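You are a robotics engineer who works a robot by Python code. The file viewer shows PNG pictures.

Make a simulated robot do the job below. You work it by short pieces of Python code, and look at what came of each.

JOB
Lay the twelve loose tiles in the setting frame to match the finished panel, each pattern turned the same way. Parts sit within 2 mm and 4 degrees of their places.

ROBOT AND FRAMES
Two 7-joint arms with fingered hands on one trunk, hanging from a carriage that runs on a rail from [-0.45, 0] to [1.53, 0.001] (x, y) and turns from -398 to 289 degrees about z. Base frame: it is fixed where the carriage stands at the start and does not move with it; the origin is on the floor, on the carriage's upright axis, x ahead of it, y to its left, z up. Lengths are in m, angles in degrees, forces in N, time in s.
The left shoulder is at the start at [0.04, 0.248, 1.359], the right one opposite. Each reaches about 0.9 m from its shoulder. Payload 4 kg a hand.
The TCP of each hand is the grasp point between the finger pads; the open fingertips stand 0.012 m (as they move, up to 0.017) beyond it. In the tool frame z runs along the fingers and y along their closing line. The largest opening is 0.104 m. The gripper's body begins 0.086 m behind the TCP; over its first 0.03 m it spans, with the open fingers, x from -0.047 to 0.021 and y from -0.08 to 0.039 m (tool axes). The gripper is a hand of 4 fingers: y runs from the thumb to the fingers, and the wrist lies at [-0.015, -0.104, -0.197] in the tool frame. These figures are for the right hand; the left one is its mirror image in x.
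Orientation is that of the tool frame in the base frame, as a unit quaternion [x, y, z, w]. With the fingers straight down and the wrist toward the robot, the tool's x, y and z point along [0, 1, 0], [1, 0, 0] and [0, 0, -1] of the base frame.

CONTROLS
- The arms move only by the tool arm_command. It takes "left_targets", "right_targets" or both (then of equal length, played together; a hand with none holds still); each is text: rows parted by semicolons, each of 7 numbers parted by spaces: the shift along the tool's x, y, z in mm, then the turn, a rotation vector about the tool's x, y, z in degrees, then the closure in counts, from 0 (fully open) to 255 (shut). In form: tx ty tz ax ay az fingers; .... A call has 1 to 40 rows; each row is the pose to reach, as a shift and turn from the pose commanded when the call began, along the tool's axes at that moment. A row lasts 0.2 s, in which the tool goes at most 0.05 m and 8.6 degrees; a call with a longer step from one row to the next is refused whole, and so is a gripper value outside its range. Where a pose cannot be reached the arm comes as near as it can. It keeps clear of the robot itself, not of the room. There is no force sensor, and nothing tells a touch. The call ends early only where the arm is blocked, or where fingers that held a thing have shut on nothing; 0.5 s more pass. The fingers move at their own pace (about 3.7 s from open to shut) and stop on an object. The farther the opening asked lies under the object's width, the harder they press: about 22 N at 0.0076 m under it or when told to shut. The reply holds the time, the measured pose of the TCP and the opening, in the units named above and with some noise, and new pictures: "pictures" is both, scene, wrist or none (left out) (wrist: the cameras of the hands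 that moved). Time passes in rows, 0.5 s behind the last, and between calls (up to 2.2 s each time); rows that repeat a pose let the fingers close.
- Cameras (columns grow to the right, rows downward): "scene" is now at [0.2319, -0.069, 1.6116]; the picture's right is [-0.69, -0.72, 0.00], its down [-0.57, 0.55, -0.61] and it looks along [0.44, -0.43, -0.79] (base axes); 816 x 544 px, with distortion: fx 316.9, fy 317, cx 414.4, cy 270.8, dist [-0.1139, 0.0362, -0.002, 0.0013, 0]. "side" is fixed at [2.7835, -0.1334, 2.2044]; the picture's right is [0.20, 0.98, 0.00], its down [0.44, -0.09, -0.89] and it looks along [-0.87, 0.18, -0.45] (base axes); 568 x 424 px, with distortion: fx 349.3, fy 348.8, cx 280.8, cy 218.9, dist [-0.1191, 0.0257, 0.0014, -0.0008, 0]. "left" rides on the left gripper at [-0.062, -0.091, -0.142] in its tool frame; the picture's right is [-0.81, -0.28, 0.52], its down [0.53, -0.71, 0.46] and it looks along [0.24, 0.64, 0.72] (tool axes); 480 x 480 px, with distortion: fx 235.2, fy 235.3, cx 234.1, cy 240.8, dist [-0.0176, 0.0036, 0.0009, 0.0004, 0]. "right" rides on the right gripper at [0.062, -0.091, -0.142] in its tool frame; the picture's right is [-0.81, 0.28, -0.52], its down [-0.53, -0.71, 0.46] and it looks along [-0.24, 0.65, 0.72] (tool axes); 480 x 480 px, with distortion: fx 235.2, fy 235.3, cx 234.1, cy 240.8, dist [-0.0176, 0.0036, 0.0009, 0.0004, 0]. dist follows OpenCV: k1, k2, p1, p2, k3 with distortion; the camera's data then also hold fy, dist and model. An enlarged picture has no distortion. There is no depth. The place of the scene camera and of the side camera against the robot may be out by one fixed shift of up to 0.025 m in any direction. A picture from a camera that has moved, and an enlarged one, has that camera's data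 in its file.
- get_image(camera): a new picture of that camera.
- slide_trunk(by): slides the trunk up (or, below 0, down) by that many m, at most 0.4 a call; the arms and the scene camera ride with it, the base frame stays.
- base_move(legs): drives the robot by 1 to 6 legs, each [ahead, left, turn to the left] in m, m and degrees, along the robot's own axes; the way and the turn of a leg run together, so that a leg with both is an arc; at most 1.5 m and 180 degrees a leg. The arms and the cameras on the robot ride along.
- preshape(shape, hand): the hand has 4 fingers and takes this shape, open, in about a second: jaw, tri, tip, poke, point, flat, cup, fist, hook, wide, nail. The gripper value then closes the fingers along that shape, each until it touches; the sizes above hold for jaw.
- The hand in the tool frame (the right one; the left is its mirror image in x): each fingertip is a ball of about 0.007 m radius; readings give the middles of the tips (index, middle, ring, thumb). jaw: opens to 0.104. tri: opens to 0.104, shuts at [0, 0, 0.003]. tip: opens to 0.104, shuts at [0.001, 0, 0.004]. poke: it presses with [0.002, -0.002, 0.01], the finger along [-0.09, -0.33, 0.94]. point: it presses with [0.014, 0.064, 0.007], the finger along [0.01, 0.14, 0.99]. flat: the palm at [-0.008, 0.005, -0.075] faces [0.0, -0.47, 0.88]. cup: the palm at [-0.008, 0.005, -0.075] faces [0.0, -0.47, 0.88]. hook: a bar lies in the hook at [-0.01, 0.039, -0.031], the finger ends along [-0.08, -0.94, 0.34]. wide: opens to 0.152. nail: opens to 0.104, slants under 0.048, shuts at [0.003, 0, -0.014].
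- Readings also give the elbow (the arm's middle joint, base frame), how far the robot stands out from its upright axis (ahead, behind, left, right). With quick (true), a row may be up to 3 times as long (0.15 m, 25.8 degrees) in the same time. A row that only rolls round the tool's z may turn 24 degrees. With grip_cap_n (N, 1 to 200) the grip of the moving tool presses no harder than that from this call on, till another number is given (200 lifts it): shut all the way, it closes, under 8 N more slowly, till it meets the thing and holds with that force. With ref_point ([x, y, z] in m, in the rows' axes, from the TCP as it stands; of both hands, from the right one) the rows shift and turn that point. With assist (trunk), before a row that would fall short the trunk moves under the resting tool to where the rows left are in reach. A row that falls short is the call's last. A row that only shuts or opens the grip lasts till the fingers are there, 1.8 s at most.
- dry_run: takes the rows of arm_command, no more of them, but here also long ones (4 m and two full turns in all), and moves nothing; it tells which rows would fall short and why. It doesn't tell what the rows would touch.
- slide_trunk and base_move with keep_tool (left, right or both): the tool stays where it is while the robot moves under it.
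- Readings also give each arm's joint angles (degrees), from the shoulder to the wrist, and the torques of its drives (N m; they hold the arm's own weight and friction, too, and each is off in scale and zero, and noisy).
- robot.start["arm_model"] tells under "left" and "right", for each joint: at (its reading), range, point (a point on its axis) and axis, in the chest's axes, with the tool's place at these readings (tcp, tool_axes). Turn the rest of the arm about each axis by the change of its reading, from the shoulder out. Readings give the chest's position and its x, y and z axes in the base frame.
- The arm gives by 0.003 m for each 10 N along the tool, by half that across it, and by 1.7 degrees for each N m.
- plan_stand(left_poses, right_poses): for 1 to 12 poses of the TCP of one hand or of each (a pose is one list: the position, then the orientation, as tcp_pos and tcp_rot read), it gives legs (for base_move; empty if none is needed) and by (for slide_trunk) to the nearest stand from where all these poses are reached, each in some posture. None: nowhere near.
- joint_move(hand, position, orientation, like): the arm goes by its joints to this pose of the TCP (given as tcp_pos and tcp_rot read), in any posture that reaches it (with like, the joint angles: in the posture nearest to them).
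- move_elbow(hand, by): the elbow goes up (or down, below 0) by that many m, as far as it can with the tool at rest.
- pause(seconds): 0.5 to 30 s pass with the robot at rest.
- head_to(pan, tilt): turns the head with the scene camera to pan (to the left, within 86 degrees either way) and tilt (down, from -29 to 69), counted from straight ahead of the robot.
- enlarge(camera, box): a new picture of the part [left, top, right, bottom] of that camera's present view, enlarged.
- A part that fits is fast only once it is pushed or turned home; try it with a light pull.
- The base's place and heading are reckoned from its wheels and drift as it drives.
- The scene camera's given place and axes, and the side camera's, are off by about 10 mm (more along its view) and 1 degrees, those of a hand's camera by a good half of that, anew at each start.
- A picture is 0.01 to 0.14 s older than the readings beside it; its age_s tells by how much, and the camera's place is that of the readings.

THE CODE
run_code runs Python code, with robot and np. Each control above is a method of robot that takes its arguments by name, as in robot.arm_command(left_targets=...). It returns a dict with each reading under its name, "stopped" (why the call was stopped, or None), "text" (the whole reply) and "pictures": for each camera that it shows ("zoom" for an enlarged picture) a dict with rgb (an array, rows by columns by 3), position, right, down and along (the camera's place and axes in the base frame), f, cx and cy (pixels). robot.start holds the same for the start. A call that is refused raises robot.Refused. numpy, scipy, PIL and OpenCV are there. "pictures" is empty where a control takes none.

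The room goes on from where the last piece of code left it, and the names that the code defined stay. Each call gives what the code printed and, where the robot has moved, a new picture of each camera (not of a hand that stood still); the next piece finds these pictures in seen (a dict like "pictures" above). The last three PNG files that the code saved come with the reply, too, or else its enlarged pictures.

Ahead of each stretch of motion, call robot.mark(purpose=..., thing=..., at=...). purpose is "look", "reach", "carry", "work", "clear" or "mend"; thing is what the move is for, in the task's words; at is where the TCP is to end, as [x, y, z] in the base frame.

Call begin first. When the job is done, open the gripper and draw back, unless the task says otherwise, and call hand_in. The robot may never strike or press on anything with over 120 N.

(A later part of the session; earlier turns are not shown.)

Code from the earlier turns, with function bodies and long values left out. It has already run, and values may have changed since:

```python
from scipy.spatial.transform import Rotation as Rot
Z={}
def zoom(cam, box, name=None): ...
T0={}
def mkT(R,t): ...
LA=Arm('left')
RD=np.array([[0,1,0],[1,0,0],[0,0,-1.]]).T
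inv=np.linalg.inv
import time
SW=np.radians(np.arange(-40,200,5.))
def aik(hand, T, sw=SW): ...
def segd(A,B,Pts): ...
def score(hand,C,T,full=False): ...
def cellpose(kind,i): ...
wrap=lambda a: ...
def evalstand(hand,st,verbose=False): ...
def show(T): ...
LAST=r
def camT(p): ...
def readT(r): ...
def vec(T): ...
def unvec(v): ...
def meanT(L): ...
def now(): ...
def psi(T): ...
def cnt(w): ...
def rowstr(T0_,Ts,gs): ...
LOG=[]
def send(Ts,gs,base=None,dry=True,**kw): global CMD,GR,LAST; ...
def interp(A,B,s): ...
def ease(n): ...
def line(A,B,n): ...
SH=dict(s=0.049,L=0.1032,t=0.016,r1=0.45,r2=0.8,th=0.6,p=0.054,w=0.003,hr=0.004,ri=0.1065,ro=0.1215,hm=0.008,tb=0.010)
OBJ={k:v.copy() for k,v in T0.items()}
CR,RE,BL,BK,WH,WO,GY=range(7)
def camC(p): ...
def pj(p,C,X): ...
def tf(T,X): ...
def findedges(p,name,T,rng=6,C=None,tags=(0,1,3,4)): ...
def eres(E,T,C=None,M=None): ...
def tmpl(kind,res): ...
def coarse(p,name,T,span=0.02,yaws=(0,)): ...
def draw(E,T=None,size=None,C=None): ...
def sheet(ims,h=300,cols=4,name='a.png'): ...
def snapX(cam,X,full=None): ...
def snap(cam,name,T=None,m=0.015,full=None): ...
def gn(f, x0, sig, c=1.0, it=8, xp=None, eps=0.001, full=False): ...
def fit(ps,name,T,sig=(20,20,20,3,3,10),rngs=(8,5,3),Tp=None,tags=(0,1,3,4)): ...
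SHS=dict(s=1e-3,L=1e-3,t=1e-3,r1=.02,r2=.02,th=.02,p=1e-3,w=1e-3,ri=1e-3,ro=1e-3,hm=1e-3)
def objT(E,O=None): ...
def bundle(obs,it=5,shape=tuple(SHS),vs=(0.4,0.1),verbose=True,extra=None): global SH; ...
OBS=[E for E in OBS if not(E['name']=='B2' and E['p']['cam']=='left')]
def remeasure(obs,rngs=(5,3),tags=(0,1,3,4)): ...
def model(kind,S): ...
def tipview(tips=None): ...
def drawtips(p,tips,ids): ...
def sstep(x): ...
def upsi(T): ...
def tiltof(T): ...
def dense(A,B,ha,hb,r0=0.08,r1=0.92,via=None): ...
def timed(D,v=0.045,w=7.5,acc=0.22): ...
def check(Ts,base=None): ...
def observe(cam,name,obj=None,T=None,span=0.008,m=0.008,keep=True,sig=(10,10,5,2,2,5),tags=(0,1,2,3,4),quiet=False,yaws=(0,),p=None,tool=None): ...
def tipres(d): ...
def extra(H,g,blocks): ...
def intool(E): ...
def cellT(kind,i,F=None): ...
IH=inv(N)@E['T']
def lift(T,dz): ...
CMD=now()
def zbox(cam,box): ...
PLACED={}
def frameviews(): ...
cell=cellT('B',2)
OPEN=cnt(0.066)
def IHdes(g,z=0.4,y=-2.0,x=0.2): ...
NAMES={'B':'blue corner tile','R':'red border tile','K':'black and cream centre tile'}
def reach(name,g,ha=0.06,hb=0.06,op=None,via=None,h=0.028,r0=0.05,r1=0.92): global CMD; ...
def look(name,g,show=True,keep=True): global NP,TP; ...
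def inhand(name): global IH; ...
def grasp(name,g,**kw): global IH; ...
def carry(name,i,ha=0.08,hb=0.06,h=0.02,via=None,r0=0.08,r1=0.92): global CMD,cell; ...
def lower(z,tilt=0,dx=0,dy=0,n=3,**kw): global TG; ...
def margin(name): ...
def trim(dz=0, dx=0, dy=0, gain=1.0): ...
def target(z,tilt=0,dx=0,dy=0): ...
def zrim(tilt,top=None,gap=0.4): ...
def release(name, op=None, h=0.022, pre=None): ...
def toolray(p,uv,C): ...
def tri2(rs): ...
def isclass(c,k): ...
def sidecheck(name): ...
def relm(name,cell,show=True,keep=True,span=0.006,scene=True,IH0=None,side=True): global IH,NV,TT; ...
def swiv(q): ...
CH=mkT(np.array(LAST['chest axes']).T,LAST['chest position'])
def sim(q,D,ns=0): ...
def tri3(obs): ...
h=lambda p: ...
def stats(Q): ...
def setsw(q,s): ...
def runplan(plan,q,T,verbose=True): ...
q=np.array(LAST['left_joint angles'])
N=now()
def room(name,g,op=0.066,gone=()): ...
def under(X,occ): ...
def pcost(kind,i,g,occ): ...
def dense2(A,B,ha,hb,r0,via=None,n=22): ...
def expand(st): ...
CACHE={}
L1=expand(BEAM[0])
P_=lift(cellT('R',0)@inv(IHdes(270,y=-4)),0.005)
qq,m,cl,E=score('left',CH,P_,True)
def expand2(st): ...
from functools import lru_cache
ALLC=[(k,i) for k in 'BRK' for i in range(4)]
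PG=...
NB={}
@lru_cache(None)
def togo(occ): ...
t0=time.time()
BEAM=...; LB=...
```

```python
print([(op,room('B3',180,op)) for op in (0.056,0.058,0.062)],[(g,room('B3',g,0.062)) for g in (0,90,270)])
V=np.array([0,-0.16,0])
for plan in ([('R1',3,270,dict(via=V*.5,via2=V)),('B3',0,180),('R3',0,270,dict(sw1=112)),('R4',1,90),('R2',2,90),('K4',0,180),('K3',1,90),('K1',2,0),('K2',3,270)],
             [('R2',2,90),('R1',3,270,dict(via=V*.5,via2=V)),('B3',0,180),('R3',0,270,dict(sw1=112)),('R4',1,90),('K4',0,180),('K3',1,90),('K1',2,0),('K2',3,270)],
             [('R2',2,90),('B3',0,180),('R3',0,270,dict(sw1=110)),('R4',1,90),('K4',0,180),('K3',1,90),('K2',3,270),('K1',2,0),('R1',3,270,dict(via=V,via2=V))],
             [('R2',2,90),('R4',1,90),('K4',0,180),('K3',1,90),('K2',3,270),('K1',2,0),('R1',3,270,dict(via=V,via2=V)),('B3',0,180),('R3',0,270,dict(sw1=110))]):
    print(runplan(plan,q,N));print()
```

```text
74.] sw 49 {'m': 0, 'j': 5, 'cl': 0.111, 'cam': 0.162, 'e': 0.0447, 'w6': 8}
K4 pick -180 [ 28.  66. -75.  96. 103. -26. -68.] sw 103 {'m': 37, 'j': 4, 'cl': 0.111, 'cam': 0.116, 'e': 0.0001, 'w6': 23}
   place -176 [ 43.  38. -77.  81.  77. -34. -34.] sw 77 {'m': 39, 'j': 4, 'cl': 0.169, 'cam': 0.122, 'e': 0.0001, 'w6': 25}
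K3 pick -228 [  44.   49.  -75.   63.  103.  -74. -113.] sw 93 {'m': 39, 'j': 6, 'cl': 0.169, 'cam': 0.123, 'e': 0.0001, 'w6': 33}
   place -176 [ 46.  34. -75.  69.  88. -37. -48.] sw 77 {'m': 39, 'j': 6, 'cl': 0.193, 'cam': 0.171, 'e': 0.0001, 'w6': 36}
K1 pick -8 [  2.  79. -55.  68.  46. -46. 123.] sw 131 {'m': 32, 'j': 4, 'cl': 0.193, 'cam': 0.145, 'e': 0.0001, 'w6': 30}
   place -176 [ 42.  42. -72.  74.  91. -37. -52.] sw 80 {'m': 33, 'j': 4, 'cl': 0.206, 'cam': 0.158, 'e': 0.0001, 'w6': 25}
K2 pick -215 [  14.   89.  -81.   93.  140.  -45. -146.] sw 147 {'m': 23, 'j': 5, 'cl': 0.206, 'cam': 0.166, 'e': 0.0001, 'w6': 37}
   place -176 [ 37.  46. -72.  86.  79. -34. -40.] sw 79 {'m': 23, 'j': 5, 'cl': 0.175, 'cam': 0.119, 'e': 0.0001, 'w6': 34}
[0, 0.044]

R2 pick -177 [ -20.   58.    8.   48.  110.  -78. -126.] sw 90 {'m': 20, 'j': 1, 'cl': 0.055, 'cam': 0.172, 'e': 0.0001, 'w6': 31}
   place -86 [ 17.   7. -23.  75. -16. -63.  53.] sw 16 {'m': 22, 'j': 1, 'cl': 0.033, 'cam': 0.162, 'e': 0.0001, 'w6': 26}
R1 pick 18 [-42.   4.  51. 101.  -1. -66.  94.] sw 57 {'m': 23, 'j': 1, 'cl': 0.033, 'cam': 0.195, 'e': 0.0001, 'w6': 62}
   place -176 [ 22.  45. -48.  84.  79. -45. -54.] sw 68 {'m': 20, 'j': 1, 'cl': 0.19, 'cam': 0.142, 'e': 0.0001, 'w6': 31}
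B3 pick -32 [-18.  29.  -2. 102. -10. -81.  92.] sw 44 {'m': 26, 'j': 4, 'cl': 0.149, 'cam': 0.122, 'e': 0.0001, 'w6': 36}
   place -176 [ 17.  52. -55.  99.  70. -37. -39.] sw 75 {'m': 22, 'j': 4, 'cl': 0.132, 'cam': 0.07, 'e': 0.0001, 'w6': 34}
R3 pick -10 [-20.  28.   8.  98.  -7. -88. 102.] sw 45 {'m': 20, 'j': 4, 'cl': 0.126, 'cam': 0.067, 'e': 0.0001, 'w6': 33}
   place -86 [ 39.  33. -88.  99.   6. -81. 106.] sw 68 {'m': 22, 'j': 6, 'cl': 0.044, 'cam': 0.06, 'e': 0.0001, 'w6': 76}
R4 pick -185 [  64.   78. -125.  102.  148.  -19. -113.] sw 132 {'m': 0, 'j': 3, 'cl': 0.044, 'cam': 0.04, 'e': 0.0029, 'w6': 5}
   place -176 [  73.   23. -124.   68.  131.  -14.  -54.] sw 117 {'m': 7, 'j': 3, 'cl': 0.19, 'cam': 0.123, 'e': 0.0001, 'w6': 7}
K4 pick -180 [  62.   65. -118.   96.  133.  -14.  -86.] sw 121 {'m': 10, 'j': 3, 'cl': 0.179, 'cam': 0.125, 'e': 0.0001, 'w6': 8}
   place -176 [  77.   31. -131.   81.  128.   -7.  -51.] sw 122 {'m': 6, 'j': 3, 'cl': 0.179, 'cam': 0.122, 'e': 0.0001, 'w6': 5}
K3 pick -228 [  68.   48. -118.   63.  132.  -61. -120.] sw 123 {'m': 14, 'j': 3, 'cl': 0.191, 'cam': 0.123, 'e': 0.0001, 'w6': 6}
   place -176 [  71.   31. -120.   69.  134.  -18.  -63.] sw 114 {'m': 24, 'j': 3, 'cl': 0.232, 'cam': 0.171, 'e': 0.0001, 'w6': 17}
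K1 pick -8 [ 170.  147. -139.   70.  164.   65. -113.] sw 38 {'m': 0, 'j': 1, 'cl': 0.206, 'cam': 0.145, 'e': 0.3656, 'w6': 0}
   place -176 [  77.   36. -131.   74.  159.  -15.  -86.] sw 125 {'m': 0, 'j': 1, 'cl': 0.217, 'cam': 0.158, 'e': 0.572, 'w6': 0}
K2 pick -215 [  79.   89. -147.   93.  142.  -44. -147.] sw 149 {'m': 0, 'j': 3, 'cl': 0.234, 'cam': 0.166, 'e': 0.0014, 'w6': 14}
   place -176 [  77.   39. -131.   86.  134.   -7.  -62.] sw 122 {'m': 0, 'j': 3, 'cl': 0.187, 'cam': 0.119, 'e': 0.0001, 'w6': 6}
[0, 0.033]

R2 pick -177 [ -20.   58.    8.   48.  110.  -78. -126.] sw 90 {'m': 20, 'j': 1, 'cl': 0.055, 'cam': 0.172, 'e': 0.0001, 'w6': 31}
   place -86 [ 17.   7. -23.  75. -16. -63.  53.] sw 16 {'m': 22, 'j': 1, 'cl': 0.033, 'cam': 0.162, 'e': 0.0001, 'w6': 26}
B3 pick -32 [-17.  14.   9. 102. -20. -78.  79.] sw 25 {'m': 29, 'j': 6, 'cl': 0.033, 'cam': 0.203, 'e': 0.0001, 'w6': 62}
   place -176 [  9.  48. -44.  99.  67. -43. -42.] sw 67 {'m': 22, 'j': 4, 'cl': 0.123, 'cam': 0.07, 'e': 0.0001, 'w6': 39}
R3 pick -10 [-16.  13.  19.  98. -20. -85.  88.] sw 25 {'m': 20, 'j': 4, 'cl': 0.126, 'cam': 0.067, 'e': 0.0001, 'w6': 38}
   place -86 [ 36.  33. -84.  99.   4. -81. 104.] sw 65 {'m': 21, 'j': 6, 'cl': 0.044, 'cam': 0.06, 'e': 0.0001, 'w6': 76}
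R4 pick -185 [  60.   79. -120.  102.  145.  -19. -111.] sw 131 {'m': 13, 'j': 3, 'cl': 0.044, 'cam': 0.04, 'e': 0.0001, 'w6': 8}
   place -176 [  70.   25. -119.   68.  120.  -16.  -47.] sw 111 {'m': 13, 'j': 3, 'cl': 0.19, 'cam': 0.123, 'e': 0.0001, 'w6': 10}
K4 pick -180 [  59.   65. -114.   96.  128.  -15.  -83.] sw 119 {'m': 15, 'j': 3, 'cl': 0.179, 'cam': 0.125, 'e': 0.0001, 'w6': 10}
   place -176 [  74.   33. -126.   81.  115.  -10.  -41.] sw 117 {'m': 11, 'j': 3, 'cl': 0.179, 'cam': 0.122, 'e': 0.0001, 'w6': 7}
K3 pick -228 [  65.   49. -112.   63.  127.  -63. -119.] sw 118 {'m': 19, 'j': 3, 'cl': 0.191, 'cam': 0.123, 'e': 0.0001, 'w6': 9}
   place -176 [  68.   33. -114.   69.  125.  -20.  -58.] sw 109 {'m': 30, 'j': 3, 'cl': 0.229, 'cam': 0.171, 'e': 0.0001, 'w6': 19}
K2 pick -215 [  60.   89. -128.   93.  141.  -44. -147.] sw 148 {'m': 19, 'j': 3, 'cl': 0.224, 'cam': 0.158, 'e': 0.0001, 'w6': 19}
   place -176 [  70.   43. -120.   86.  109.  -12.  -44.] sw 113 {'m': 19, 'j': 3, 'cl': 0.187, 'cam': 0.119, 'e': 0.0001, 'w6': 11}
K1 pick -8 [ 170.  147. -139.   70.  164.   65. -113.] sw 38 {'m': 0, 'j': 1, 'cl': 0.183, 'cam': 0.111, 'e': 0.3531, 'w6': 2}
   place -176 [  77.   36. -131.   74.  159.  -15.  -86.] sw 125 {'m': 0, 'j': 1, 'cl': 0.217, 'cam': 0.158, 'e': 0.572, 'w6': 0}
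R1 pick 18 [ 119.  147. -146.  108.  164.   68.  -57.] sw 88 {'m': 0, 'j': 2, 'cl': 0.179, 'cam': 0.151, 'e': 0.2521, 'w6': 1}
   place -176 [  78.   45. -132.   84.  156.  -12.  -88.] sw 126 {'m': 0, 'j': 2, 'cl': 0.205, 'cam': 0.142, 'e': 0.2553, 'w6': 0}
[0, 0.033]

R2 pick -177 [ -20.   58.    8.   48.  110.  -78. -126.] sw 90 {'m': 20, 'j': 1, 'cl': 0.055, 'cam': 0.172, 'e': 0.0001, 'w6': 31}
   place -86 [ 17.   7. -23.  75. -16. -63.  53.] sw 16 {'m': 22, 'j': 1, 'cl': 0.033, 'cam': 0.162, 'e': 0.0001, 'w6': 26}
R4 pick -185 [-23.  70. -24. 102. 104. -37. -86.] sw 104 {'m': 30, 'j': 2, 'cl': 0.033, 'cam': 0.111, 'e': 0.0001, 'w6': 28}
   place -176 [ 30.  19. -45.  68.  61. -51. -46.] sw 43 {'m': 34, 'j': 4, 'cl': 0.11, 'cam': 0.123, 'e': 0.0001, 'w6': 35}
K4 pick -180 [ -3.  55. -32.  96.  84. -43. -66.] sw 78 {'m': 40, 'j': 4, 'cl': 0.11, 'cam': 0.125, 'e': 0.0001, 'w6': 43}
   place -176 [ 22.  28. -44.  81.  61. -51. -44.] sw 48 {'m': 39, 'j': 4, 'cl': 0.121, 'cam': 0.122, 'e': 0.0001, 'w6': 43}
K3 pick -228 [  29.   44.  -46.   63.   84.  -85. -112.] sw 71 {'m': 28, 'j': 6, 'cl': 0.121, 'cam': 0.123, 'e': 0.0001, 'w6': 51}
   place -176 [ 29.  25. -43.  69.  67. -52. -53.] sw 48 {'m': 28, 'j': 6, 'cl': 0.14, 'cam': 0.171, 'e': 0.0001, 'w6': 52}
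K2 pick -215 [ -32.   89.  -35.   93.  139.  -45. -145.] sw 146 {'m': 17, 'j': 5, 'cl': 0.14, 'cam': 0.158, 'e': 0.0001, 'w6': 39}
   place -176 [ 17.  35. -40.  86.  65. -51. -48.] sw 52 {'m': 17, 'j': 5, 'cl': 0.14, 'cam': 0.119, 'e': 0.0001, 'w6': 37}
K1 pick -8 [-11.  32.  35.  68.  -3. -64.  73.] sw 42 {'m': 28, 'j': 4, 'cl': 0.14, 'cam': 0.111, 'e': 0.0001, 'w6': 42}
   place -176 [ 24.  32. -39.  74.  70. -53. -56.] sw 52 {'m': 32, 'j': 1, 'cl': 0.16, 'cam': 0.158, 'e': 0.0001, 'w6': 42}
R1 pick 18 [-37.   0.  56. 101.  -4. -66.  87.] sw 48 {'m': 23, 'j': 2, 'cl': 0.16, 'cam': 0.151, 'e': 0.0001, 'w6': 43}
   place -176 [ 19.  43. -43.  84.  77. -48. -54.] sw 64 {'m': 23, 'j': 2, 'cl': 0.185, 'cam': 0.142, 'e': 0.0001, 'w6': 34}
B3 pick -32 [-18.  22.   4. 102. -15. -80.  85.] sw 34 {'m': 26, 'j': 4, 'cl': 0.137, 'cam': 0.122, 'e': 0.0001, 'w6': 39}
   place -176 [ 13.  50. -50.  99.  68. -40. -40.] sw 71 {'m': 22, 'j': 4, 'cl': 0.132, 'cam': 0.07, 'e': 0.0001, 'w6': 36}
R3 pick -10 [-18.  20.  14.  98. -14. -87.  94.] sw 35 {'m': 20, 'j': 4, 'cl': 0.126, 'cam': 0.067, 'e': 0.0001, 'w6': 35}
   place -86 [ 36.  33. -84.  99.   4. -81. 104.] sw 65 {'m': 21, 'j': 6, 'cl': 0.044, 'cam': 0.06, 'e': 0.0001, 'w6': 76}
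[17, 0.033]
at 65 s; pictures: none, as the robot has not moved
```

```python
print([(op,room('B3',180,op)) for op in (0.056,0.058,0.062)],[(g,room('B3',g,0.062)) for g in (0,90,270)])
print(room('R2',90,0.064),room('R4',90,0.064),room('K4',180,0.060,['R4']),room('K3',90,0.064,['R4','K4']),room('K2',270,0.064))
print(runplan([('R2',2,90),('K1',2,0),('K2',3,270),('R1',3,270,dict(via=V,via2=V)),('B3',0,180),('K4',0,180),('K3',1,90),('R4',1,90),('R3',0,270,dict(sw1=110))],q,N))
```

```text
[(0.056, [(1.3, 'R3'), (37.4, 'R4')]), (0.058, [(0.3, 'R3'), (36.5, 'R4')]), (0.062, [(-1.5, 'R3'), (34.6, 'R4')])] [(0, [(4.8, 'R3'), (28.7, 'R4')]), (90, [(28.1, 'R3'), (44.5, 'K3')]), (270, [(19.7, 'R3'), (52.9, 'K3')])]
[(46.1, 'K1'), (50.3, 'R3')] [(25.7, 'K4'), (70.7, 'B3')] [(5.1, 'F'), (45.1, 'K3')] [(65.8, 'F'), (69.5, 'B3')] [(81.6, 'R2'), (88.1, 'R3')]
R2 pick -177 [ -20.   58.    8.   48.  110.  -78. -126.] sw 90 {'m': 20, 'j': 1, 'cl': 0.055, 'cam': 0.172, 'e': 0.0001, 'w6': 31}
   place -86 [ 17.   7. -23.  75. -16. -63.  53.] sw 16 {'m': 22, 'j': 1, 'cl': 0.033, 'cam': 0.162, 'e': 0.0001, 'w6': 26}
K1 pick -8 [-11.  31.  36.  68.  -4. -64.  72.] sw 41 {'m': 30, 'j': 2, 'cl': 0.033, 'cam': 0.205, 'e': 0.0001, 'w6': 62}
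   place -176 [ 23.  31. -39.  74.  70. -54. -56.] sw 51 {'m': 33, 'j': 1, 'cl': 0.159, 'cam': 0.158, 'e': 0.0001, 'w6': 42}
K2 pick -215 [ -37.   89.  -29.   93.  139.  -45. -145.] sw 146 {'m': 14, 'j': 5, 'cl': 0.159, 'cam': 0.166, 'e': 0.0001, 'w6': 38}
   place -176 [-66. 140.  35. 101. 157.   2. -80.] sw 129 {'m': 0, 'j': 1, 'cl': 0.249, 'cam': 0.119, 'e': 0.3021, 'w6': 0}
R1 pick 18 [-57.  99. -40. 105. 164.  42.  33.] sw 191 {'m': 0, 'j': 1, 'cl': 0.173, 'cam': 0.118, 'e': 0.3018, 'w6': 0}
   place -176 [-66. 147.  14.  92.  76.  22.  14.] sw 152 {'m': 0, 'j': 1, 'cl': 0.207, 'cam': 0.142, 'e': 0.228, 'w6': 20}
B3 pick -32 [-66. 112.  23. 130. 164.  86. -14.] sw 119 {'m': 0, 'j': 1, 'cl': 0.146, 'cam': 0.122, 'e': 0.466, 'w6': 19}
   place -176 [-66. 147.  13. 105. 108.  22. -21.] sw 151 {'m': 0, 'j': 1, 'cl': 0.15, 'cam': 0.07, 'e': 0.4658, 'w6': 20}
K4 pick -180 [-66. 147.   2. 102.  87.  31.  -9.] sw 163 {'m': 0, 'j': 1, 'cl': 0.222, 'cam': 0.07, 'e': 0.2073, 'w6': 19}
   place -176 [-66. 147.  24.  94.  97.  13.  -3.] sw 142 {'m': 0, 'j': 1, 'cl': 0.243, 'cam': 0.122, 'e': 0.2846, 'w6': 10}
K3 pick -228 [-66. 147.   7.  75.   6.  48.  33.] sw 159 {'m': 0, 'j': 1, 'cl': 0.321, 'cam': 0.123, 'e': 0.2847, 'w6': 11}
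   place -176 [-66. 147.  25.  85.  64.  14.  30.] sw 143 {'m': 0, 'j': 1, 'cl': 0.321, 'cam': 0.171, 'e': 0.3043, 'w6': 12}
R4 pick -185 [-66. 125.   1. 105.  55.  24.  -3.] sw 154 {'m': 0, 'j': 1, 'cl': 0.233, 'cam': 0.142, 'e': 0.3041, 'w6': 14}
   place -176 [-66. 147.  29.  87.  82.   9.  14.] sw 139 {'m': 0, 'j': 1, 'cl': 0.226, 'cam': 0.123, 'e': 0.3346, 'w6': 8}
R3 pick -10 [-66. 101.  21. 128. 164.  87.  -7.] sw 116 {'m': 0, 'j': 1, 'cl': 0.142, 'cam': 0.12, 'e': 0.4721, 'w6': 7}
   place -86 [   0.   14.  -38.   99.  157.   75. -112.] sw 16 {'m': 0, 'j': 5, 'cl': -0.027, 'cam': 0.06, 'e': 0.3645, 'w6': 74}
[0, -0.027]
at 65 s; pictures: none, as the robot has not moved
```

```python
CACHE={}
def simc(q,A,B,ha,hb,r0,v,tag):
    key=(tuple(np.round(q/6)),v,tag)
    if key not in CACHE:
        Q=sim(q,dense2(A,B,ha,hb,r0,via=np.array([0,-v,0]),n=24));s=stats(Q);s['j2']=max(a[0][1] for a in Q);CACHE[key]=(Q[-1][0],s)
    return CACHE[key]
good=lambda s:s['m']>=12 and s['cl']>=0.028 and s['e']<1e-3 and s['w6']>=10 and s['j2']<84
def expand3(st):
    cost,plan,q,T=st;used=[p[0] for p in plan];occ=list(PLACED.values())+[(p[0][0],p[1]) for p in plan];out=[]
    for n in T0:
        if n in PLACED or n in used: continue
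        for g in ((90,270) if n[0]=='R' else (0,90,180,270)):
            G=OBJ[n]@inv(IHdes(g))
            if not -240<upsi(G)<60 or room(n,g,0.062,used)[0][0]<3: continue
            cs=[(i,lift(cellT(n[0],i)@inv(IHdes(g,y=-4)),0.005)) for i in range(4) if (n[0],i) not in occ and g in PG[n[0],i]]
            if not cs: continue
            vs=(0.08,0.2) if n in('R1','K2','K1') else (0.03,)
            for v in vs:
                q1,s1=simc(q,T,G,.06,.09,.05,v,(n,g))
                if good(s1): break
            else: continue
            for i,P_ in cs:
                c,ab=pcost(n[0],i,g,occ)
                if (n[0],i)==('R',0):
                    if n=='R4': continue
                    q2=aik('left',inv(CH)@P_,np.radians([58.]))[0][1][0];s2=dict(m=25,cl=0.044);c=0.4+(3 if c else 0);v2='elbow'
                else:
                    for v2 in vs:
                        q2,s2=simc(q1,G,P_,.08,.075,.08,v2,(n,g,i))
                        if good(s2): break
                    else: continue
                m=min(s1['m'],s2['m'])
                out.append((cost+c+max(0,25-m)*0.04+(0.2 if upsi(P_)>-100 else 0),plan+[(n,i,g,round(upsi(G)),round(upsi(P_)),ab,m,min(s1['cl'],s2['cl']),v,v2)],q2,P_))
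    return out
@lru_cache(None)
def togo(occ):
    best=0 if len(occ)==12 else 99
    for c in ALLC:
        if c in occ: continue
        cc=min({(2,2):3,(2,1):1.7,(1,2):1.7,(2,0):0.5,(0,2):0.7}.get(tuple(1 if nb is None else 2*(nb in occ) for nb in NB[c+(g,)]),0) for g in PG[c] if not(c==('B',0) and g!=180))
        if c==('R',0): cc=0.6+(3 if cc else 0)
        best=min(best,cc+togo(occ|{c}))
    return best
t0=time.time();BEAM=[(0,[],q,N)]
for lev in range(9):
    nx=[s for b_ in BEAM for s in expand3(b_)]
    def hv(s):
        used={p[0] for p in s[1]};occ=frozenset(list(PLACED.values())+[(p[0][0],p[1]) for p in s[1]])
        return s[0]+togo(occ)+0.3*len({'R1','K2','K1','R2'}-used)+0.5*('K2' not in used)
    nx.sort(key=hv);seen_=set();BEAM=[]
    for s in nx:
        k=(frozenset(p[0] for p in s[1]),frozenset((p[0][0],p[1]) for p in s[1]),swiv(s[2])//20)
        if k not in seen_: seen_.add(k);BEAM.append(s)
        if len(BEAM)>=18: break
    print(lev,len(nx),round(time.time()-t0))
    if not BEAM: break
    LB=BEAM
for s in LB[:3]:
    print(round(s[0],2))
    for p in s[1]: print('   ',p)
```

```text
0 17 1
1 239 12
2 195 19
3 151 22
4 116 26
5 77 30
6 37 32
7 8 34
8 2 35
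6.74
    ('K3', 0, 180, -138, -176, (0, 0), 34, 0.055, 0.03, 0.03)
    ('R2', 1, 90, -177, -176, (1, 0), 27, 0.106, 0.03, 0.03)
    ('K2', 1, 90, -35, -176, (2, 0), 12, 0.103, 0.08, 0.08)
    ('R4', 2, 90, -185, -86, (1, 0), 33, 0.05, 0.03, 0.03)
    ('K1', 2, 0, -8, -176, (2, 0), 35, 0.057, 0.08, 0.08)
    ('R1', 0, 270, 18, -86, (0, 1), 14, 0.044, 0.08, 'elbow')
    ('K4', 3, 270, -90, -176, (2, 0), 25, 0.044, 0.03, 0.03)
    ('R3', 3, 270, -10, -176, (2, 1), 24, 0.147, 0.03, 0.03)
    ('B3', 0, 180, -32, -176, (2, 1), 24, 0.14, 0.03, 0.03)
at 65 s; pictures: none, as the robot has not moved
```

```python
CT=interp(CMD,NV,0.6);CR_=CT.copy();TRK=[]
_send=send
def send(Ts,gs,base=None,**kw):
    global CT,CR_
    rel=inv(CMD if base is None else base)@Ts[-1]
    r=_send(Ts,gs,base=base,**kw);CT=CT@rel;CR_=CR_@rel;M=LOG[-1][1];TRK.append((CR_.copy(),M))
    CT=interp(CT,M,0.5 if np.linalg.norm(rel[:3,3])>0.1 else 0.2);return r
def predict(D):
    Q=sim(np.array(LAST['left_joint angles']),D[::8]+[D[-1]]);s=stats(Q);print('predict',np.round(Q[-1][0]),'sw',swiv(Q[-1][0]),s);return s
def reach(name,g,ha=0.06,hb=0.06,op=None,via=None,h=0.026,r0=0.05,r1=0.92,force=False):
    G=OBJ[name]@inv(IHdes(g,x=0,y=-2.5));pre=G@unvec([0,0,-h*1e3,0,0,0])
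    D=dense(CT,pre,ha,hb,r0,r1,via=via);Ts=timed(D);print('rows',len(Ts),'psi',round(upsi(CT)),round(upsi(pre)));s=predict(D)
    assert force or (s['cl']>0.025 and s['m']>8)
    assert check(Ts,CT)
    robot.mark(purpose='reach',thing=NAMES[name[0]],at=[float(x) for x in G[:3,3]])
    r=send(Ts,OPEN if op is None else cnt(op),base=CT);assert r['stopped'] is None
def carry(name,i,ha=0.08,hb=0.06,h=0.018,via=None,r0=0.08,r1=0.92,tilt=0,force=False):
    global cell,NV
    cell=cellT(name[0],i);goal=cell@inv(IH);NV=goal
    D=dense(CT,target(h*1e3,tilt)@inv(IH),ha,hb,r0,r1,via=via);Ts=timed(D);print('rows',len(Ts),'psi',round(upsi(CT)),round(upsi(goal)));s=predict(D)
    assert force or (s['cl']>0.025 and s['m']>8)
    assert check(Ts,CT)
    robot.mark(purpose='carry',thing=NAMES[name[0]],at=[float(x) for x in goal[:3,3]])
    r=send(Ts,255,base=CT);assert r['stopped'] is None
reach('R2',90,via=np.array([0,-0.03,0]))
assert look('R2',90,False)
grasp('R2',90,x=0,y=-2.5)
carry('R2',2,via=np.array([0,-0.03,0]),tilt=2)
relm('R2',cell,scene=False);
```

```text
rows 18 psi -87 -177
predict [ -28.   59.   14.   55.  111.  -78. -122.] sw 91 {'m': 25, 'j': 1, 'cl': 0.055, 'cam': 0.185, 'e': 0.0001, 'w6': 34}
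t 69.3 stopped None pos [ 1.279  -0.4393  0.9119] psi -177.06 err(tool) [-2.15  1.6  -2.06  0.35  0.22 -0.3 ] w 0.0659
  q [-29.0, 58.4, 15.9, 56.2, 110.1, -77.6, -121.3] elbow [1.245, -0.1751, 1.2817] chest [0.7467, 0.0005, 1.4387]
  tips [[-9.6, 39.5, 4.4], [8.1, 39.9, 4.5], [25.0, -7.6, -55.0], [-0.1, -40.4, 3.5]]
R2 left 0.70 62 rms 0.49 d [-1.86  0.85  0.78] dyaw -0.02 n [-0.008  0.002]
vs map [ 0.9   1.98  0.38 -0.1   0.04 -0.08] sd [0.1  0.18 0.34 0.23 0.26 0.16] 62 0.56
t 72.1 stopped None pos [ 1.279  -0.4401  0.885 ] psi -177.64 err(tool) [-0.44 -0.26 -0.78 -0.11 -0.17  0.21] w 0.0445
  q [-19.9, 56.4, 9.7, 48.3, 107.4, -78.9, -125.2] elbow [1.2329, -0.1935, 1.2624] chest [0.7466, 0.0005, 1.4387]
  tips [[-9.1, 28.6, 4.0], [8.4, 28.2, 3.5], [25.2, -6.8, -61.8], [0.1, -32.1, 2.9]]
in tool [ 0.13 -2.3   0.75] normal [-0.04  0.35] yaw -0.07 57 0.55
rows 19 psi -178 -86
predict [ 14.   5. -20.  78. -20. -63.  51.] sw 12 {'m': 27, 'j': 2, 'cl': 0.02, 'cam': 0.172, 'e': 0.0001, 'w6': 33}
Traceback (most recent call last):
  File "code48", line 29, in <module>
    carry('R2',2,via=np.array([0,-0.03,0]),tilt=2)
    ~~~~~^^^^^^^^^^^^^^^^^^^^^^^^^^^^^^^^^^^^^^^^^
  File "code48", line 22, in carry
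    assert force or (s['cl']>0.025 and s['m']>8)
           ^^^^^^^^^^^^^^^^^^^^^^^^^^^^^^^^^^^^^
AssertionError
at 72 s; pictures: scene, left, side, g.png
```

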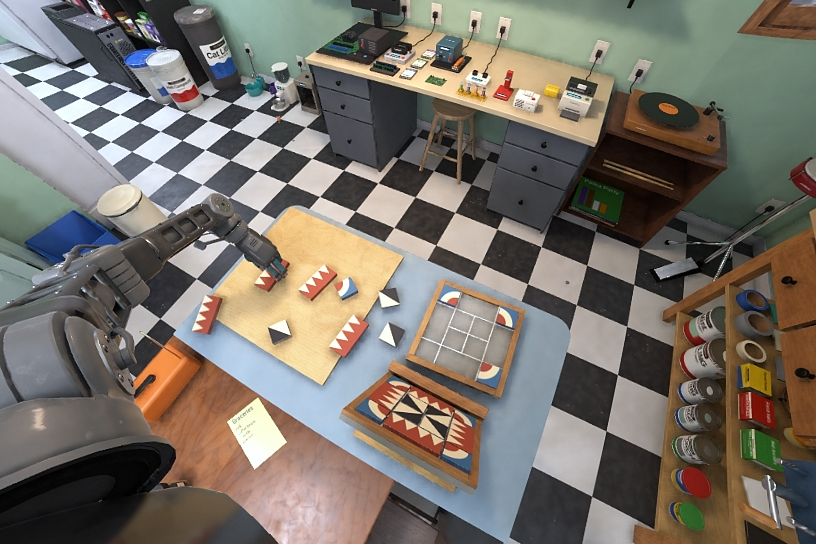

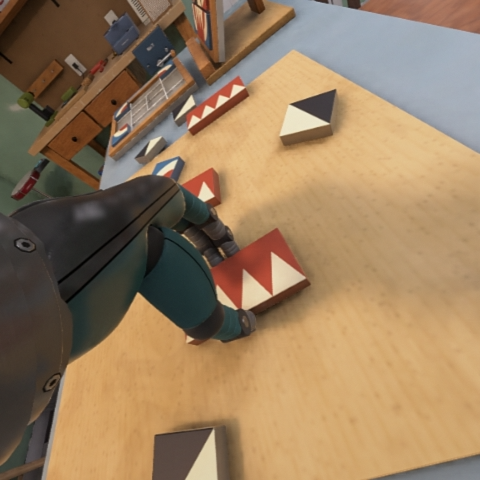

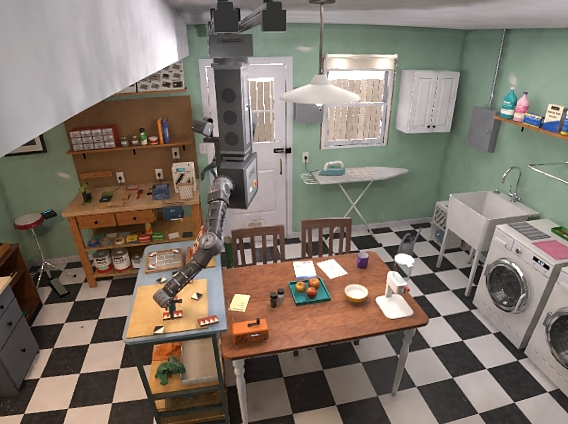

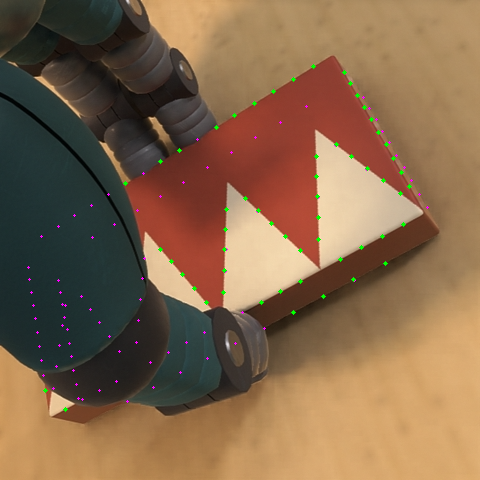

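```python
Gh=target(18,2)@inv(IH)
for r0,r1 in ((0.08,0.5),(0.08,0.92),(0.3,0.92),(0.5,0.95)):
    for v in (0.08,0,-0.1):
        print(r0,r1,v,end=' ');predict(dense(CT,Gh,.08,.06,r0,r1,via=np.array([0,v,0])))
```

```text
0.08 0.5 0.08 predict [ 12.  -5.  -9.  78. -28. -59.  41.] sw -4 {'m': 1, 'j': 1, 'cl': -0.018, 'cam': 0.118, 'e': 0.0001, 'w6': 22}
0.08 0.5 0 predict [ 13.   1. -16.  78. -23. -61.  47.] sw 6 {'m': 7, 'j': 1, 'cl': 0.004, 'cam': 0.16, 'e': 0.0001, 'w6': 22}
0.08 0.5 -0.1 predict [ 15.   7. -22.  78. -19. -63.  53.] sw 15 {'m': 17, 'j': 1, 'cl': 0.027, 'cam': 0.203, 'e': 0.0001, 'w6': 22}
0.08 0.92 0.08 predict [ 12.  -0. -14.  78. -24. -61.  46.] sw 4 {'m': 13, 'j': 1, 'cl': -0.001, 'cam': 0.117, 'e': 0.0001, 'w6': 31}
0.08 0.92 0 predict [ 14.   4. -19.  78. -21. -62.  50.] sw 10 {'m': 24, 'j': 1, 'cl': 0.015, 'cam': 0.157, 'e': 0.0001, 'w6': 31}
0.08 0.92 -0.1 predict [ 15.   7. -23.  78. -19. -63.  53.] sw 15 {'m': 29, 'j': 2, 'cl': 0.028, 'cam': 0.203, 'e': 0.0001, 'w6': 37}
0.3 0.92 0.08 predict [ 13.   1. -16.  78. -23. -61.  47.] sw 6 {'m': 22, 'j': 1, 'cl': 0.004, 'cam': 0.125, 'e': 0.0001, 'w6': 37}
0.3 0.92 0 predict [ 14.   4. -19.  78. -21. -62.  50.] sw 10 {'m': 26, 'j': 2, 'cl': 0.015, 'cam': 0.163, 'e': 0.0001, 'w6': 41}
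0.3 0.92 -0.1 predict [ 14.   6. -21.  78. -20. -63.  52.] sw 13 {'m': 28, 'j': 2, 'cl': 0.023, 'cam': 0.203, 'e': 0.0001, 'w6': 46}
0.5 0.95 0.08 predict [ 13.   2. -17.  78. -22. -62.  49.] sw 8 {'m': 22, 'j': 1, 'cl': 0.009, 'cam': 0.146, 'e': 0.0001, 'w6': 48}
0.5 0.95 0 predict [ 14.   4. -19.  78. -21. -62.  50.] sw 10 {'m': 26, 'j': 2, 'cl': 0.015, 'cam': 0.178, 'e': 0.0, 'w6': 50}
0.5 0.95 -0.1 predict [ 14.   5. -21.  78. -20. -63.  51.] sw 12 {'m': 28, 'j': 2, 'cl': 0.021, 'cam': 0.203, 'e': 0.0001, 'w6': 50}
at 72 s; pictures: none, as the robot has not moved
```

```python
carry('R2',2,via=np.array([0,-0.10,0]),tilt=2)
relm('R2',cell,scene=False);
print(stats(sim(np.array(LAST['left_joint angles']),[now()])))
```

```text
rows 19 psi -178 -86
predict [ 15.   7. -23.  78. -19. -63.  53.] sw 15 {'m': 29, 'j': 2, 'cl': 0.028, 'cam': 0.203, 'e': 0.0001, 'w6': 37}
t 76.4 stopped None pos [ 0.7154 -0.6206  0.9085] psi -85.96 err(tool) [-1.55  2.05 -1.25 -0.21 -0.29  0.16] w 0.0445
  q [17.1, 12.0, -29.4, 78.3, -14.2, -64.2, 58.7] elbow [0.9717, -0.2563, 1.1419] chest [0.7465, 0.0005, 1.4385]
  tips [[-9.1, 28.6, 4.0], [8.4, 28.2, 3.5], [25.6, -4.2, -66.8], [-1.0, -32.7, 2.9]]
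frame pts 151 vision-reading [ 0.86  1.46  1.1   0.02 -0.02 -0.03] sd [0.05 0.06 0.13 0.14 0.07 0.05] side [0.18 0.59] 63
hand only  [ 0.71  2.97 18.17  1.88 -1.46  0.12]
tile-cell  [ 0.76  2.63 18.68  1.59 -1.46  0.13] sd [0.09 0.14 0.19 0.27 0.34 0.2 ] [(59, 0.59), (56, 0.41)]
in tool [ 0.06 -2.8   0.33] normal [1.11 0.95] yaw 0.18  off in tool axes [ -0.87   3.45 -18.54]
{'m': 34, 'j': 2, 'cl': 0.051, 'cam': 0.204, 'e': 0.0, 'w6': 64}
at 76 s; pictures: scene, left, side, a.png
```

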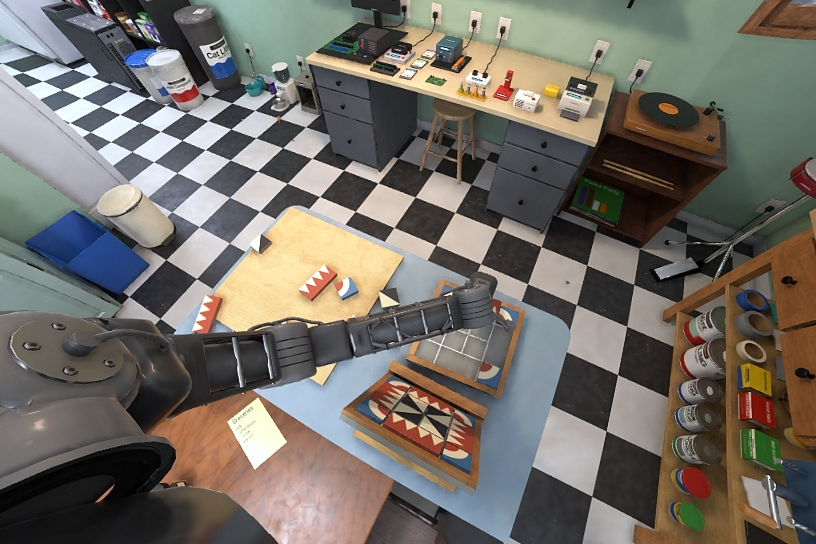

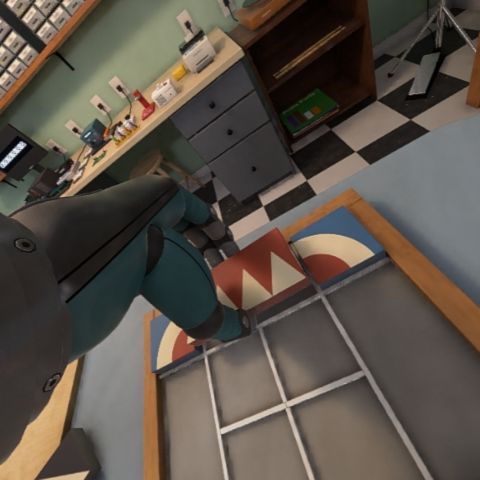

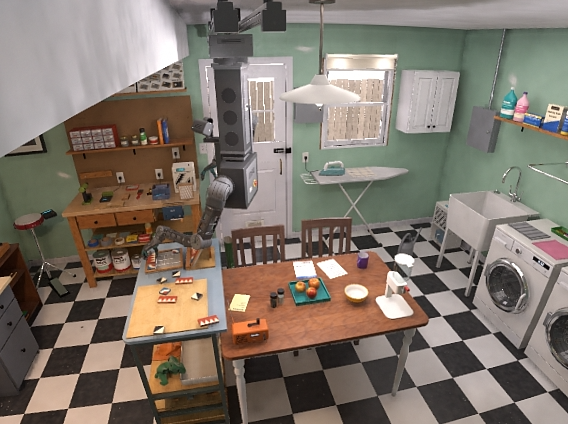

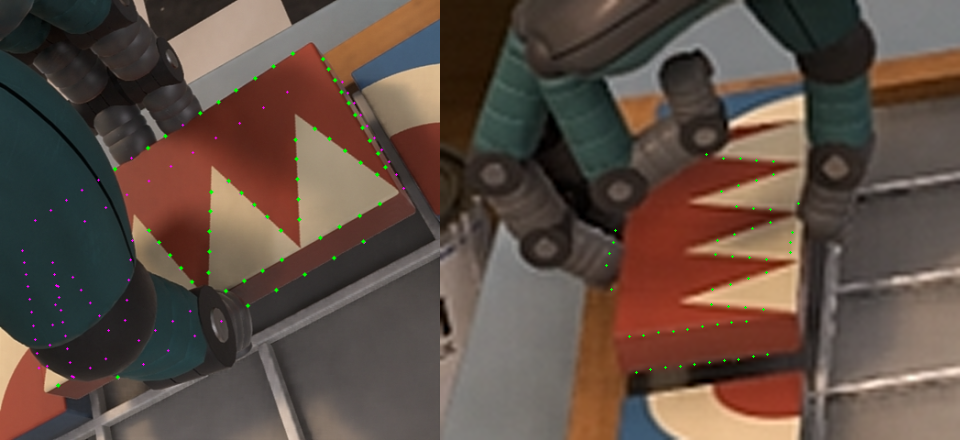

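```python
_model1=model
SH.update(mx=0.0002,my=0.0002,mb=0.0001,mk=0.0001);SHS.update(mx=1e-3,my=1e-3,mb=1e-3,mk=1e-3)
_MC2={}
def model(kind,S):
    key=(kind,)+tuple(S.values())
    if key in _MC2: return _MC2[key]
    M=_model1(kind,S).copy();h=S['s']/2;g=S['L']/2
    if kind=='R':
        k=M[:,6]==CR;M[k,0]*=(g-S['mx'])/g;M[k,1]+=S['my']
    if kind=='B':
        k=np.isin(M[:,6],(CR,RE));M[k,:2]+=S['mb']
    if kind=='K':
        k=M[:,11]==0;M[k,:2]*=(h-S['mk'])/h
    if len(_MC2)>500: _MC2.clear()
    _MC2[key]=M;return M
b,s_=bundle(OBS,4,shape=tuple(SHS),extra=extra,vs=(0.8,0.1))
print(np.round(s_[b['S']],3))
print([(E['obj'],len(E['idx']),round(float(E['br']),2)) for E in OBS if E['p']['cam']=='left' and E['name']!='F' and 'br' in E])
cell=cellT('R',2)
relm('R2',cell,scene=False,keep=False,show=False)
p=snapX('left',tf(TT,np.array([[-.058,-.03,0],[-.03,-.03,-.015],[-.058,0,0]])));p2=snapX('left',tf(TT,np.array([[.058,-.03,0],[.03,-.03,-.015],[.058,0,0]])))
sheet([p['rgb'],p2['rgb']],h=600)
```

```text
rms 0.242 {'s': 49.677, 'L': 103.844, 't': 13.45, 'r1': 0.505, 'r2': 0.859, 'th': 0.647, 'p': 54.008, 'w': 2.937, 'hr': 3.365, 'ri': 106.84, 'ro': 121.874, 'hm': 7.39, 'tb': 10.0, 'mx': -0.098, 'my': 0.159, 'mb': -0.047, 'mk': -0.038}
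left [-1.63 -0.37 -8.41 -0.29  0.6  -0.37] +- [0.3  0.3  0.5  0.04 0.04 0.05]
scene [18.24 12.25 18.32  0.36  0.09 -0.14] +- [0.59 0.71 0.74 0.04 0.04 0.05]
F [ 0.7107 -0.5356  0.875 ] 4.15 [0.27 0.29 0.62 0.03 0.03 0.05]
[0.055 0.113 0.049 0.027 0.033 0.107 0.049 0.02  0.099 0.11  0.139 0.123 0.046 0.062 0.028 0.026]
[('K3', 51, 0.16), ('K4', 60, 0.41), ('B3', 76, 0.82), ('R3', 80, 0.22), ('B4', 81, 0.12), ('B2', 65, 0.39), ('K1', 42, 0.16), ('B2@28.2', 57, 0.25), ('B2@29.4', 49, 0.34), ('B2@30.3', 50, 0.33), ('B2@32.2', 52, 0.26), ('B4', 64, 0.29), ('B4@43.3', 52, 0.3), ('B4@44.3', 52, 0.28), ('B4@44.8', 53, 0.33), ('B4@45.6', 42, 0.11), ('B4@48.0', 54, 0.19), ('B1', 51, 0.31), ('B1@61.7', 41, 0.3), ('B1@62.7', 57, 0.39), ('B1@65.2', 64, 0.27), ('R2', 62, 0.44), ('R2@76.4', 59, 0.54)]
frame pts 151 vision-reading [ 0.68  1.27  0.92  0.02  0.02 -0.03] sd [0.05 0.07 0.13 0.13 0.07 0.05] side [0.26 0.36] 63
hand only  [ 0.79  2.72 18.36  2.07 -1.45  0.08]
tile-cell  [ 0.83  2.64 18.41  2.01 -1.68  0.02] sd [0.08 0.13 0.18 0.27 0.33 0.19] [(59, 0.47), (53, 0.42)]
in tool [-0.   -2.75  0.57] normal [1.34 0.55] yaw 0.08  off in tool axes [ -0.93   3.46 -18.27]
at 76 s; pictures: a.png
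```

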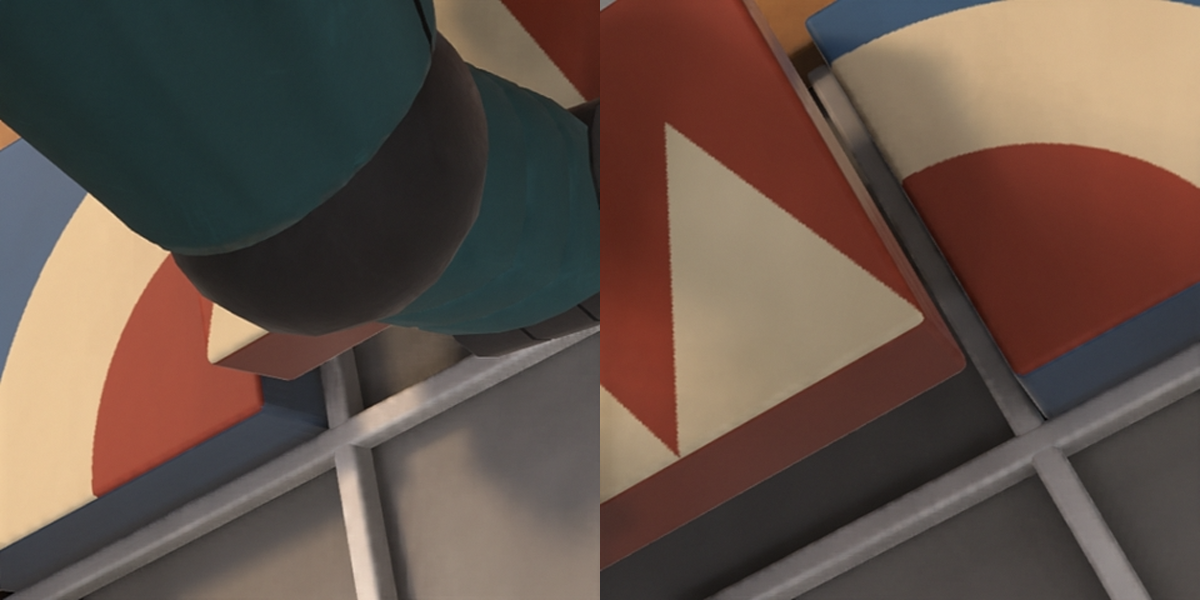

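```python
for k in ('mx','my','mb','mk'): SHS.pop(k)
N1=NV.copy();lower(zrim(2)+0.6,2,dy=-0.2,n=4);G1=CMD.copy()
relm('R2',cell,scene=False,span=0.002);margin('R2');print('arm miss',np.round(vec(inv(G1)@NV),2))
```

```text
aim [-0.   -0.58  5.1   2.    0.   -0.  ]
t 77.5 stopped None pos [ 0.7181 -0.6154  0.8948] psi -85.93 err(tool) [ 1.65 -3.13 -0.64  0.04  0.36 -0.07] w 0.0445
  q [18.8, 13.6, -33.9, 76.1, -13.8, -64.8, 62.0] elbow [0.9765, -0.2648, 1.1477] chest [0.7478, 0.001, 1.4394]
  tips [[-9.1, 28.6, 4.0], [8.4, 28.2, 3.5], [25.6, -4.2, -66.8], [-1.0, -32.7, 2.9]]
frame pts 160 vision-reading [-0.45 -0.03  0.   -0.02 -0.02  0.04] sd [0.04 0.04 0.12 0.09 0.05 0.04] side [0.24 0.37] 61
hand only  [-1.21 -3.72  5.64  1.92  0.28  0.11]
tile-cell  [-1.28 -3.59  5.27  2.08  0.1   0.17] sd [0.08 0.12 0.17 0.3  0.32 0.19] [(58, 0.68), (66, 0.32)]
in tool [ 0.07 -2.6   0.94] normal [1.58 0.46] yaw 0.3  off in tool axes [ 1.43 -3.36 -5.39]
corner offsets [1.37 3.38]
arm miss [ 1.2  -3.16 -0.64  0.02  0.33 -0.03]
at 77 s; pictures: scene, left, side, a.png
```

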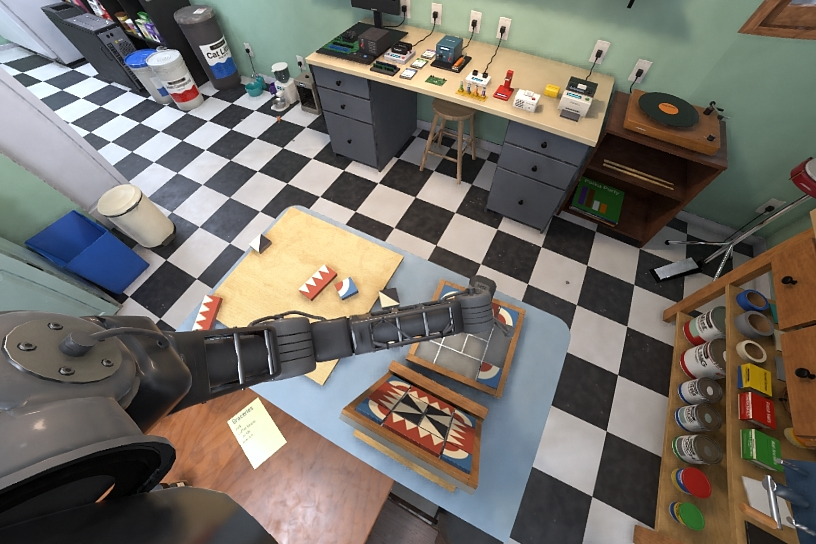

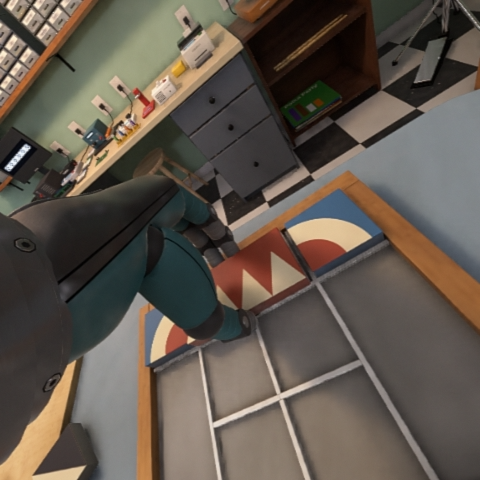

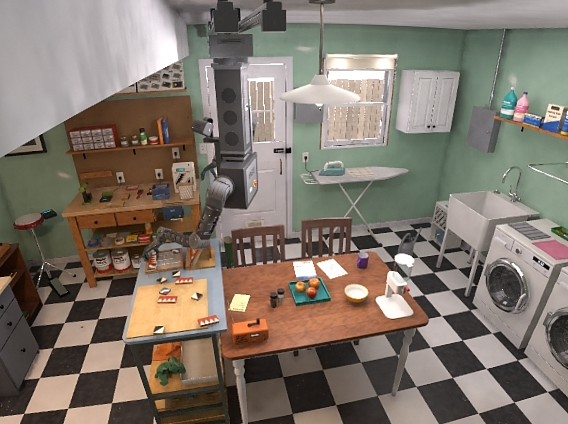

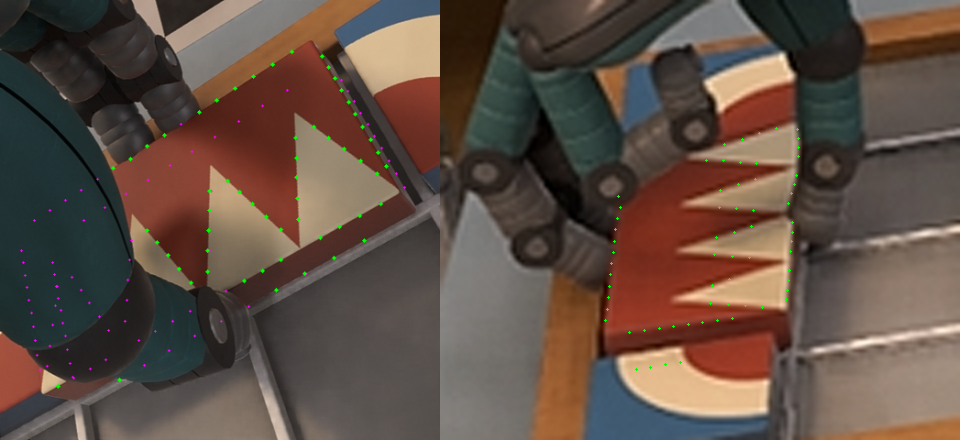

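```python
relm('R2',cell,scene=False,span=0.004,keep=False,show=False);margin('R2')
for c,M,rd in LOG[-9:]: print(rd['clock'],rd['left_joint angles'],rd['left_joint torques'],rd['chest position'],np.round(Rot.from_matrix(np.array(rd['chest axes']).T@CH[:3,:3].T).as_rotvec(degrees=True),3))
print(robot.get_image(camera='scene')['pictures']['scene']['position'],seen['scene']['position'])
print(stats(sim(np.array(LAST['left_joint angles']),[now()])))
a=zoom('scene',[335,355,505,500]);b_=zoom('side',[140,160,270,290])
sheet([a['rgb']//2+Z['s_panel']['rgb']//2,b_['rgb']],h=560)
```

```text
frame pts 161 vision-reading [-0.45 -0.03 -0.   -0.03 -0.02  0.04] sd [0.04 0.04 0.11 0.09 0.05 0.04] side [0.24 0.37] 60
hand only  [-1.22 -3.71  5.6   1.89  0.29  0.14]
tile-cell  [-1.28 -3.61  5.26  2.02  0.08  0.19] sd [0.08 0.12 0.17 0.3  0.32 0.18] [(59, 0.68), (67, 0.32)]
in tool [ 0.07 -2.62  0.95] normal [1.59 0.52] yaw 0.31  off in tool axes [ 1.43 -3.38 -5.38]
corner offsets [1.37 3.42]
54.6 [-38.6, 25.7, 51.4, 82.4, 63.6, -43.8, -29.6] [-3.51, 10.92, 7.37, 6.42, 0.19, 0.73, -0.07] [0.7466, 0.0005, 1.4384] [0.001 0.006 0.   ]
57.4 [-36.3, 25.3, 49.3, 78.1, 63.9, -40.9, -32.8] [-3.22, 11.4, 7.12, 6.79, 0.34, 0.61, -0.09] [0.7467, 0.0005, 1.4384] [0. 0. 0.]
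61.7 [8.2, 11.7, -14.2, 86.1, -12.8, -63.6, 44.2] [7.24, 2.96, 3.5, 9.48, -0.7, 0.73, -0.06] [0.7467, 0.0005, 1.4387] [0. 0. 0.]
62.7 [6.6, 11.7, -15.2, 85.2, -15.3, -59.8, 45.6] [6.7, 2.91, 3.24, 9.52, -0.73, 0.72, -0.04] [0.7467, 0.0006, 1.4387] [ 0.006 -0.001  0.002]
65.2 [6.6, 12.1, -14.6, 88.6, -14.2, -62.9, 44.0] [6.67, 3.55, 3.23, 8.78, -0.47, 0.53, -0.11] [0.7467, 0.0005, 1.4387] [0. 0. 0.]
69.3 [-29.0, 58.4, 15.9, 56.2, 110.1, -77.6, -121.3] [-0.29, 15.46, 6.91, 2.42, 0.62, -0.17, -0.04] [0.7467, 0.0005, 1.4387] [-0.003  0.001 -0.   ]
72.1 [-19.9, 56.4, 9.7, 48.3, 107.4, -78.9, -125.2] [1.1, 15.92, 6.46, 2.08, 0.52, -0.17, -0.12] [0.7466, 0.0005, 1.4387] [0.001 0.006 0.   ]
76.4 [17.1, 12.0, -29.4, 78.3, -14.2, -64.2, 58.7] [8.86, 1.8, 4.36, 9.77, -0.77, 0.64, -0.12] [0.7465, 0.0005, 1.4385] [ 0.006 -0.001  0.   ]
77.5 [18.8, 13.6, -33.9, 76.1, -13.8, -64.8, 62.0] [9.07, 1.14, 4.45, 9.5, -0.91, 0.55, -0.07] [0.7478, 0.001, 1.4394] [0.007 0.002 0.002]
[ 0.7292 -0.2262  1.6784] [ 0.7292 -0.2262  1.6784]
{'m': 36, 'j': 2, 'cl': 0.056, 'cam': 0.193, 'e': 0.0, 'w6': 64}
at 77 s; pictures: a.png
```

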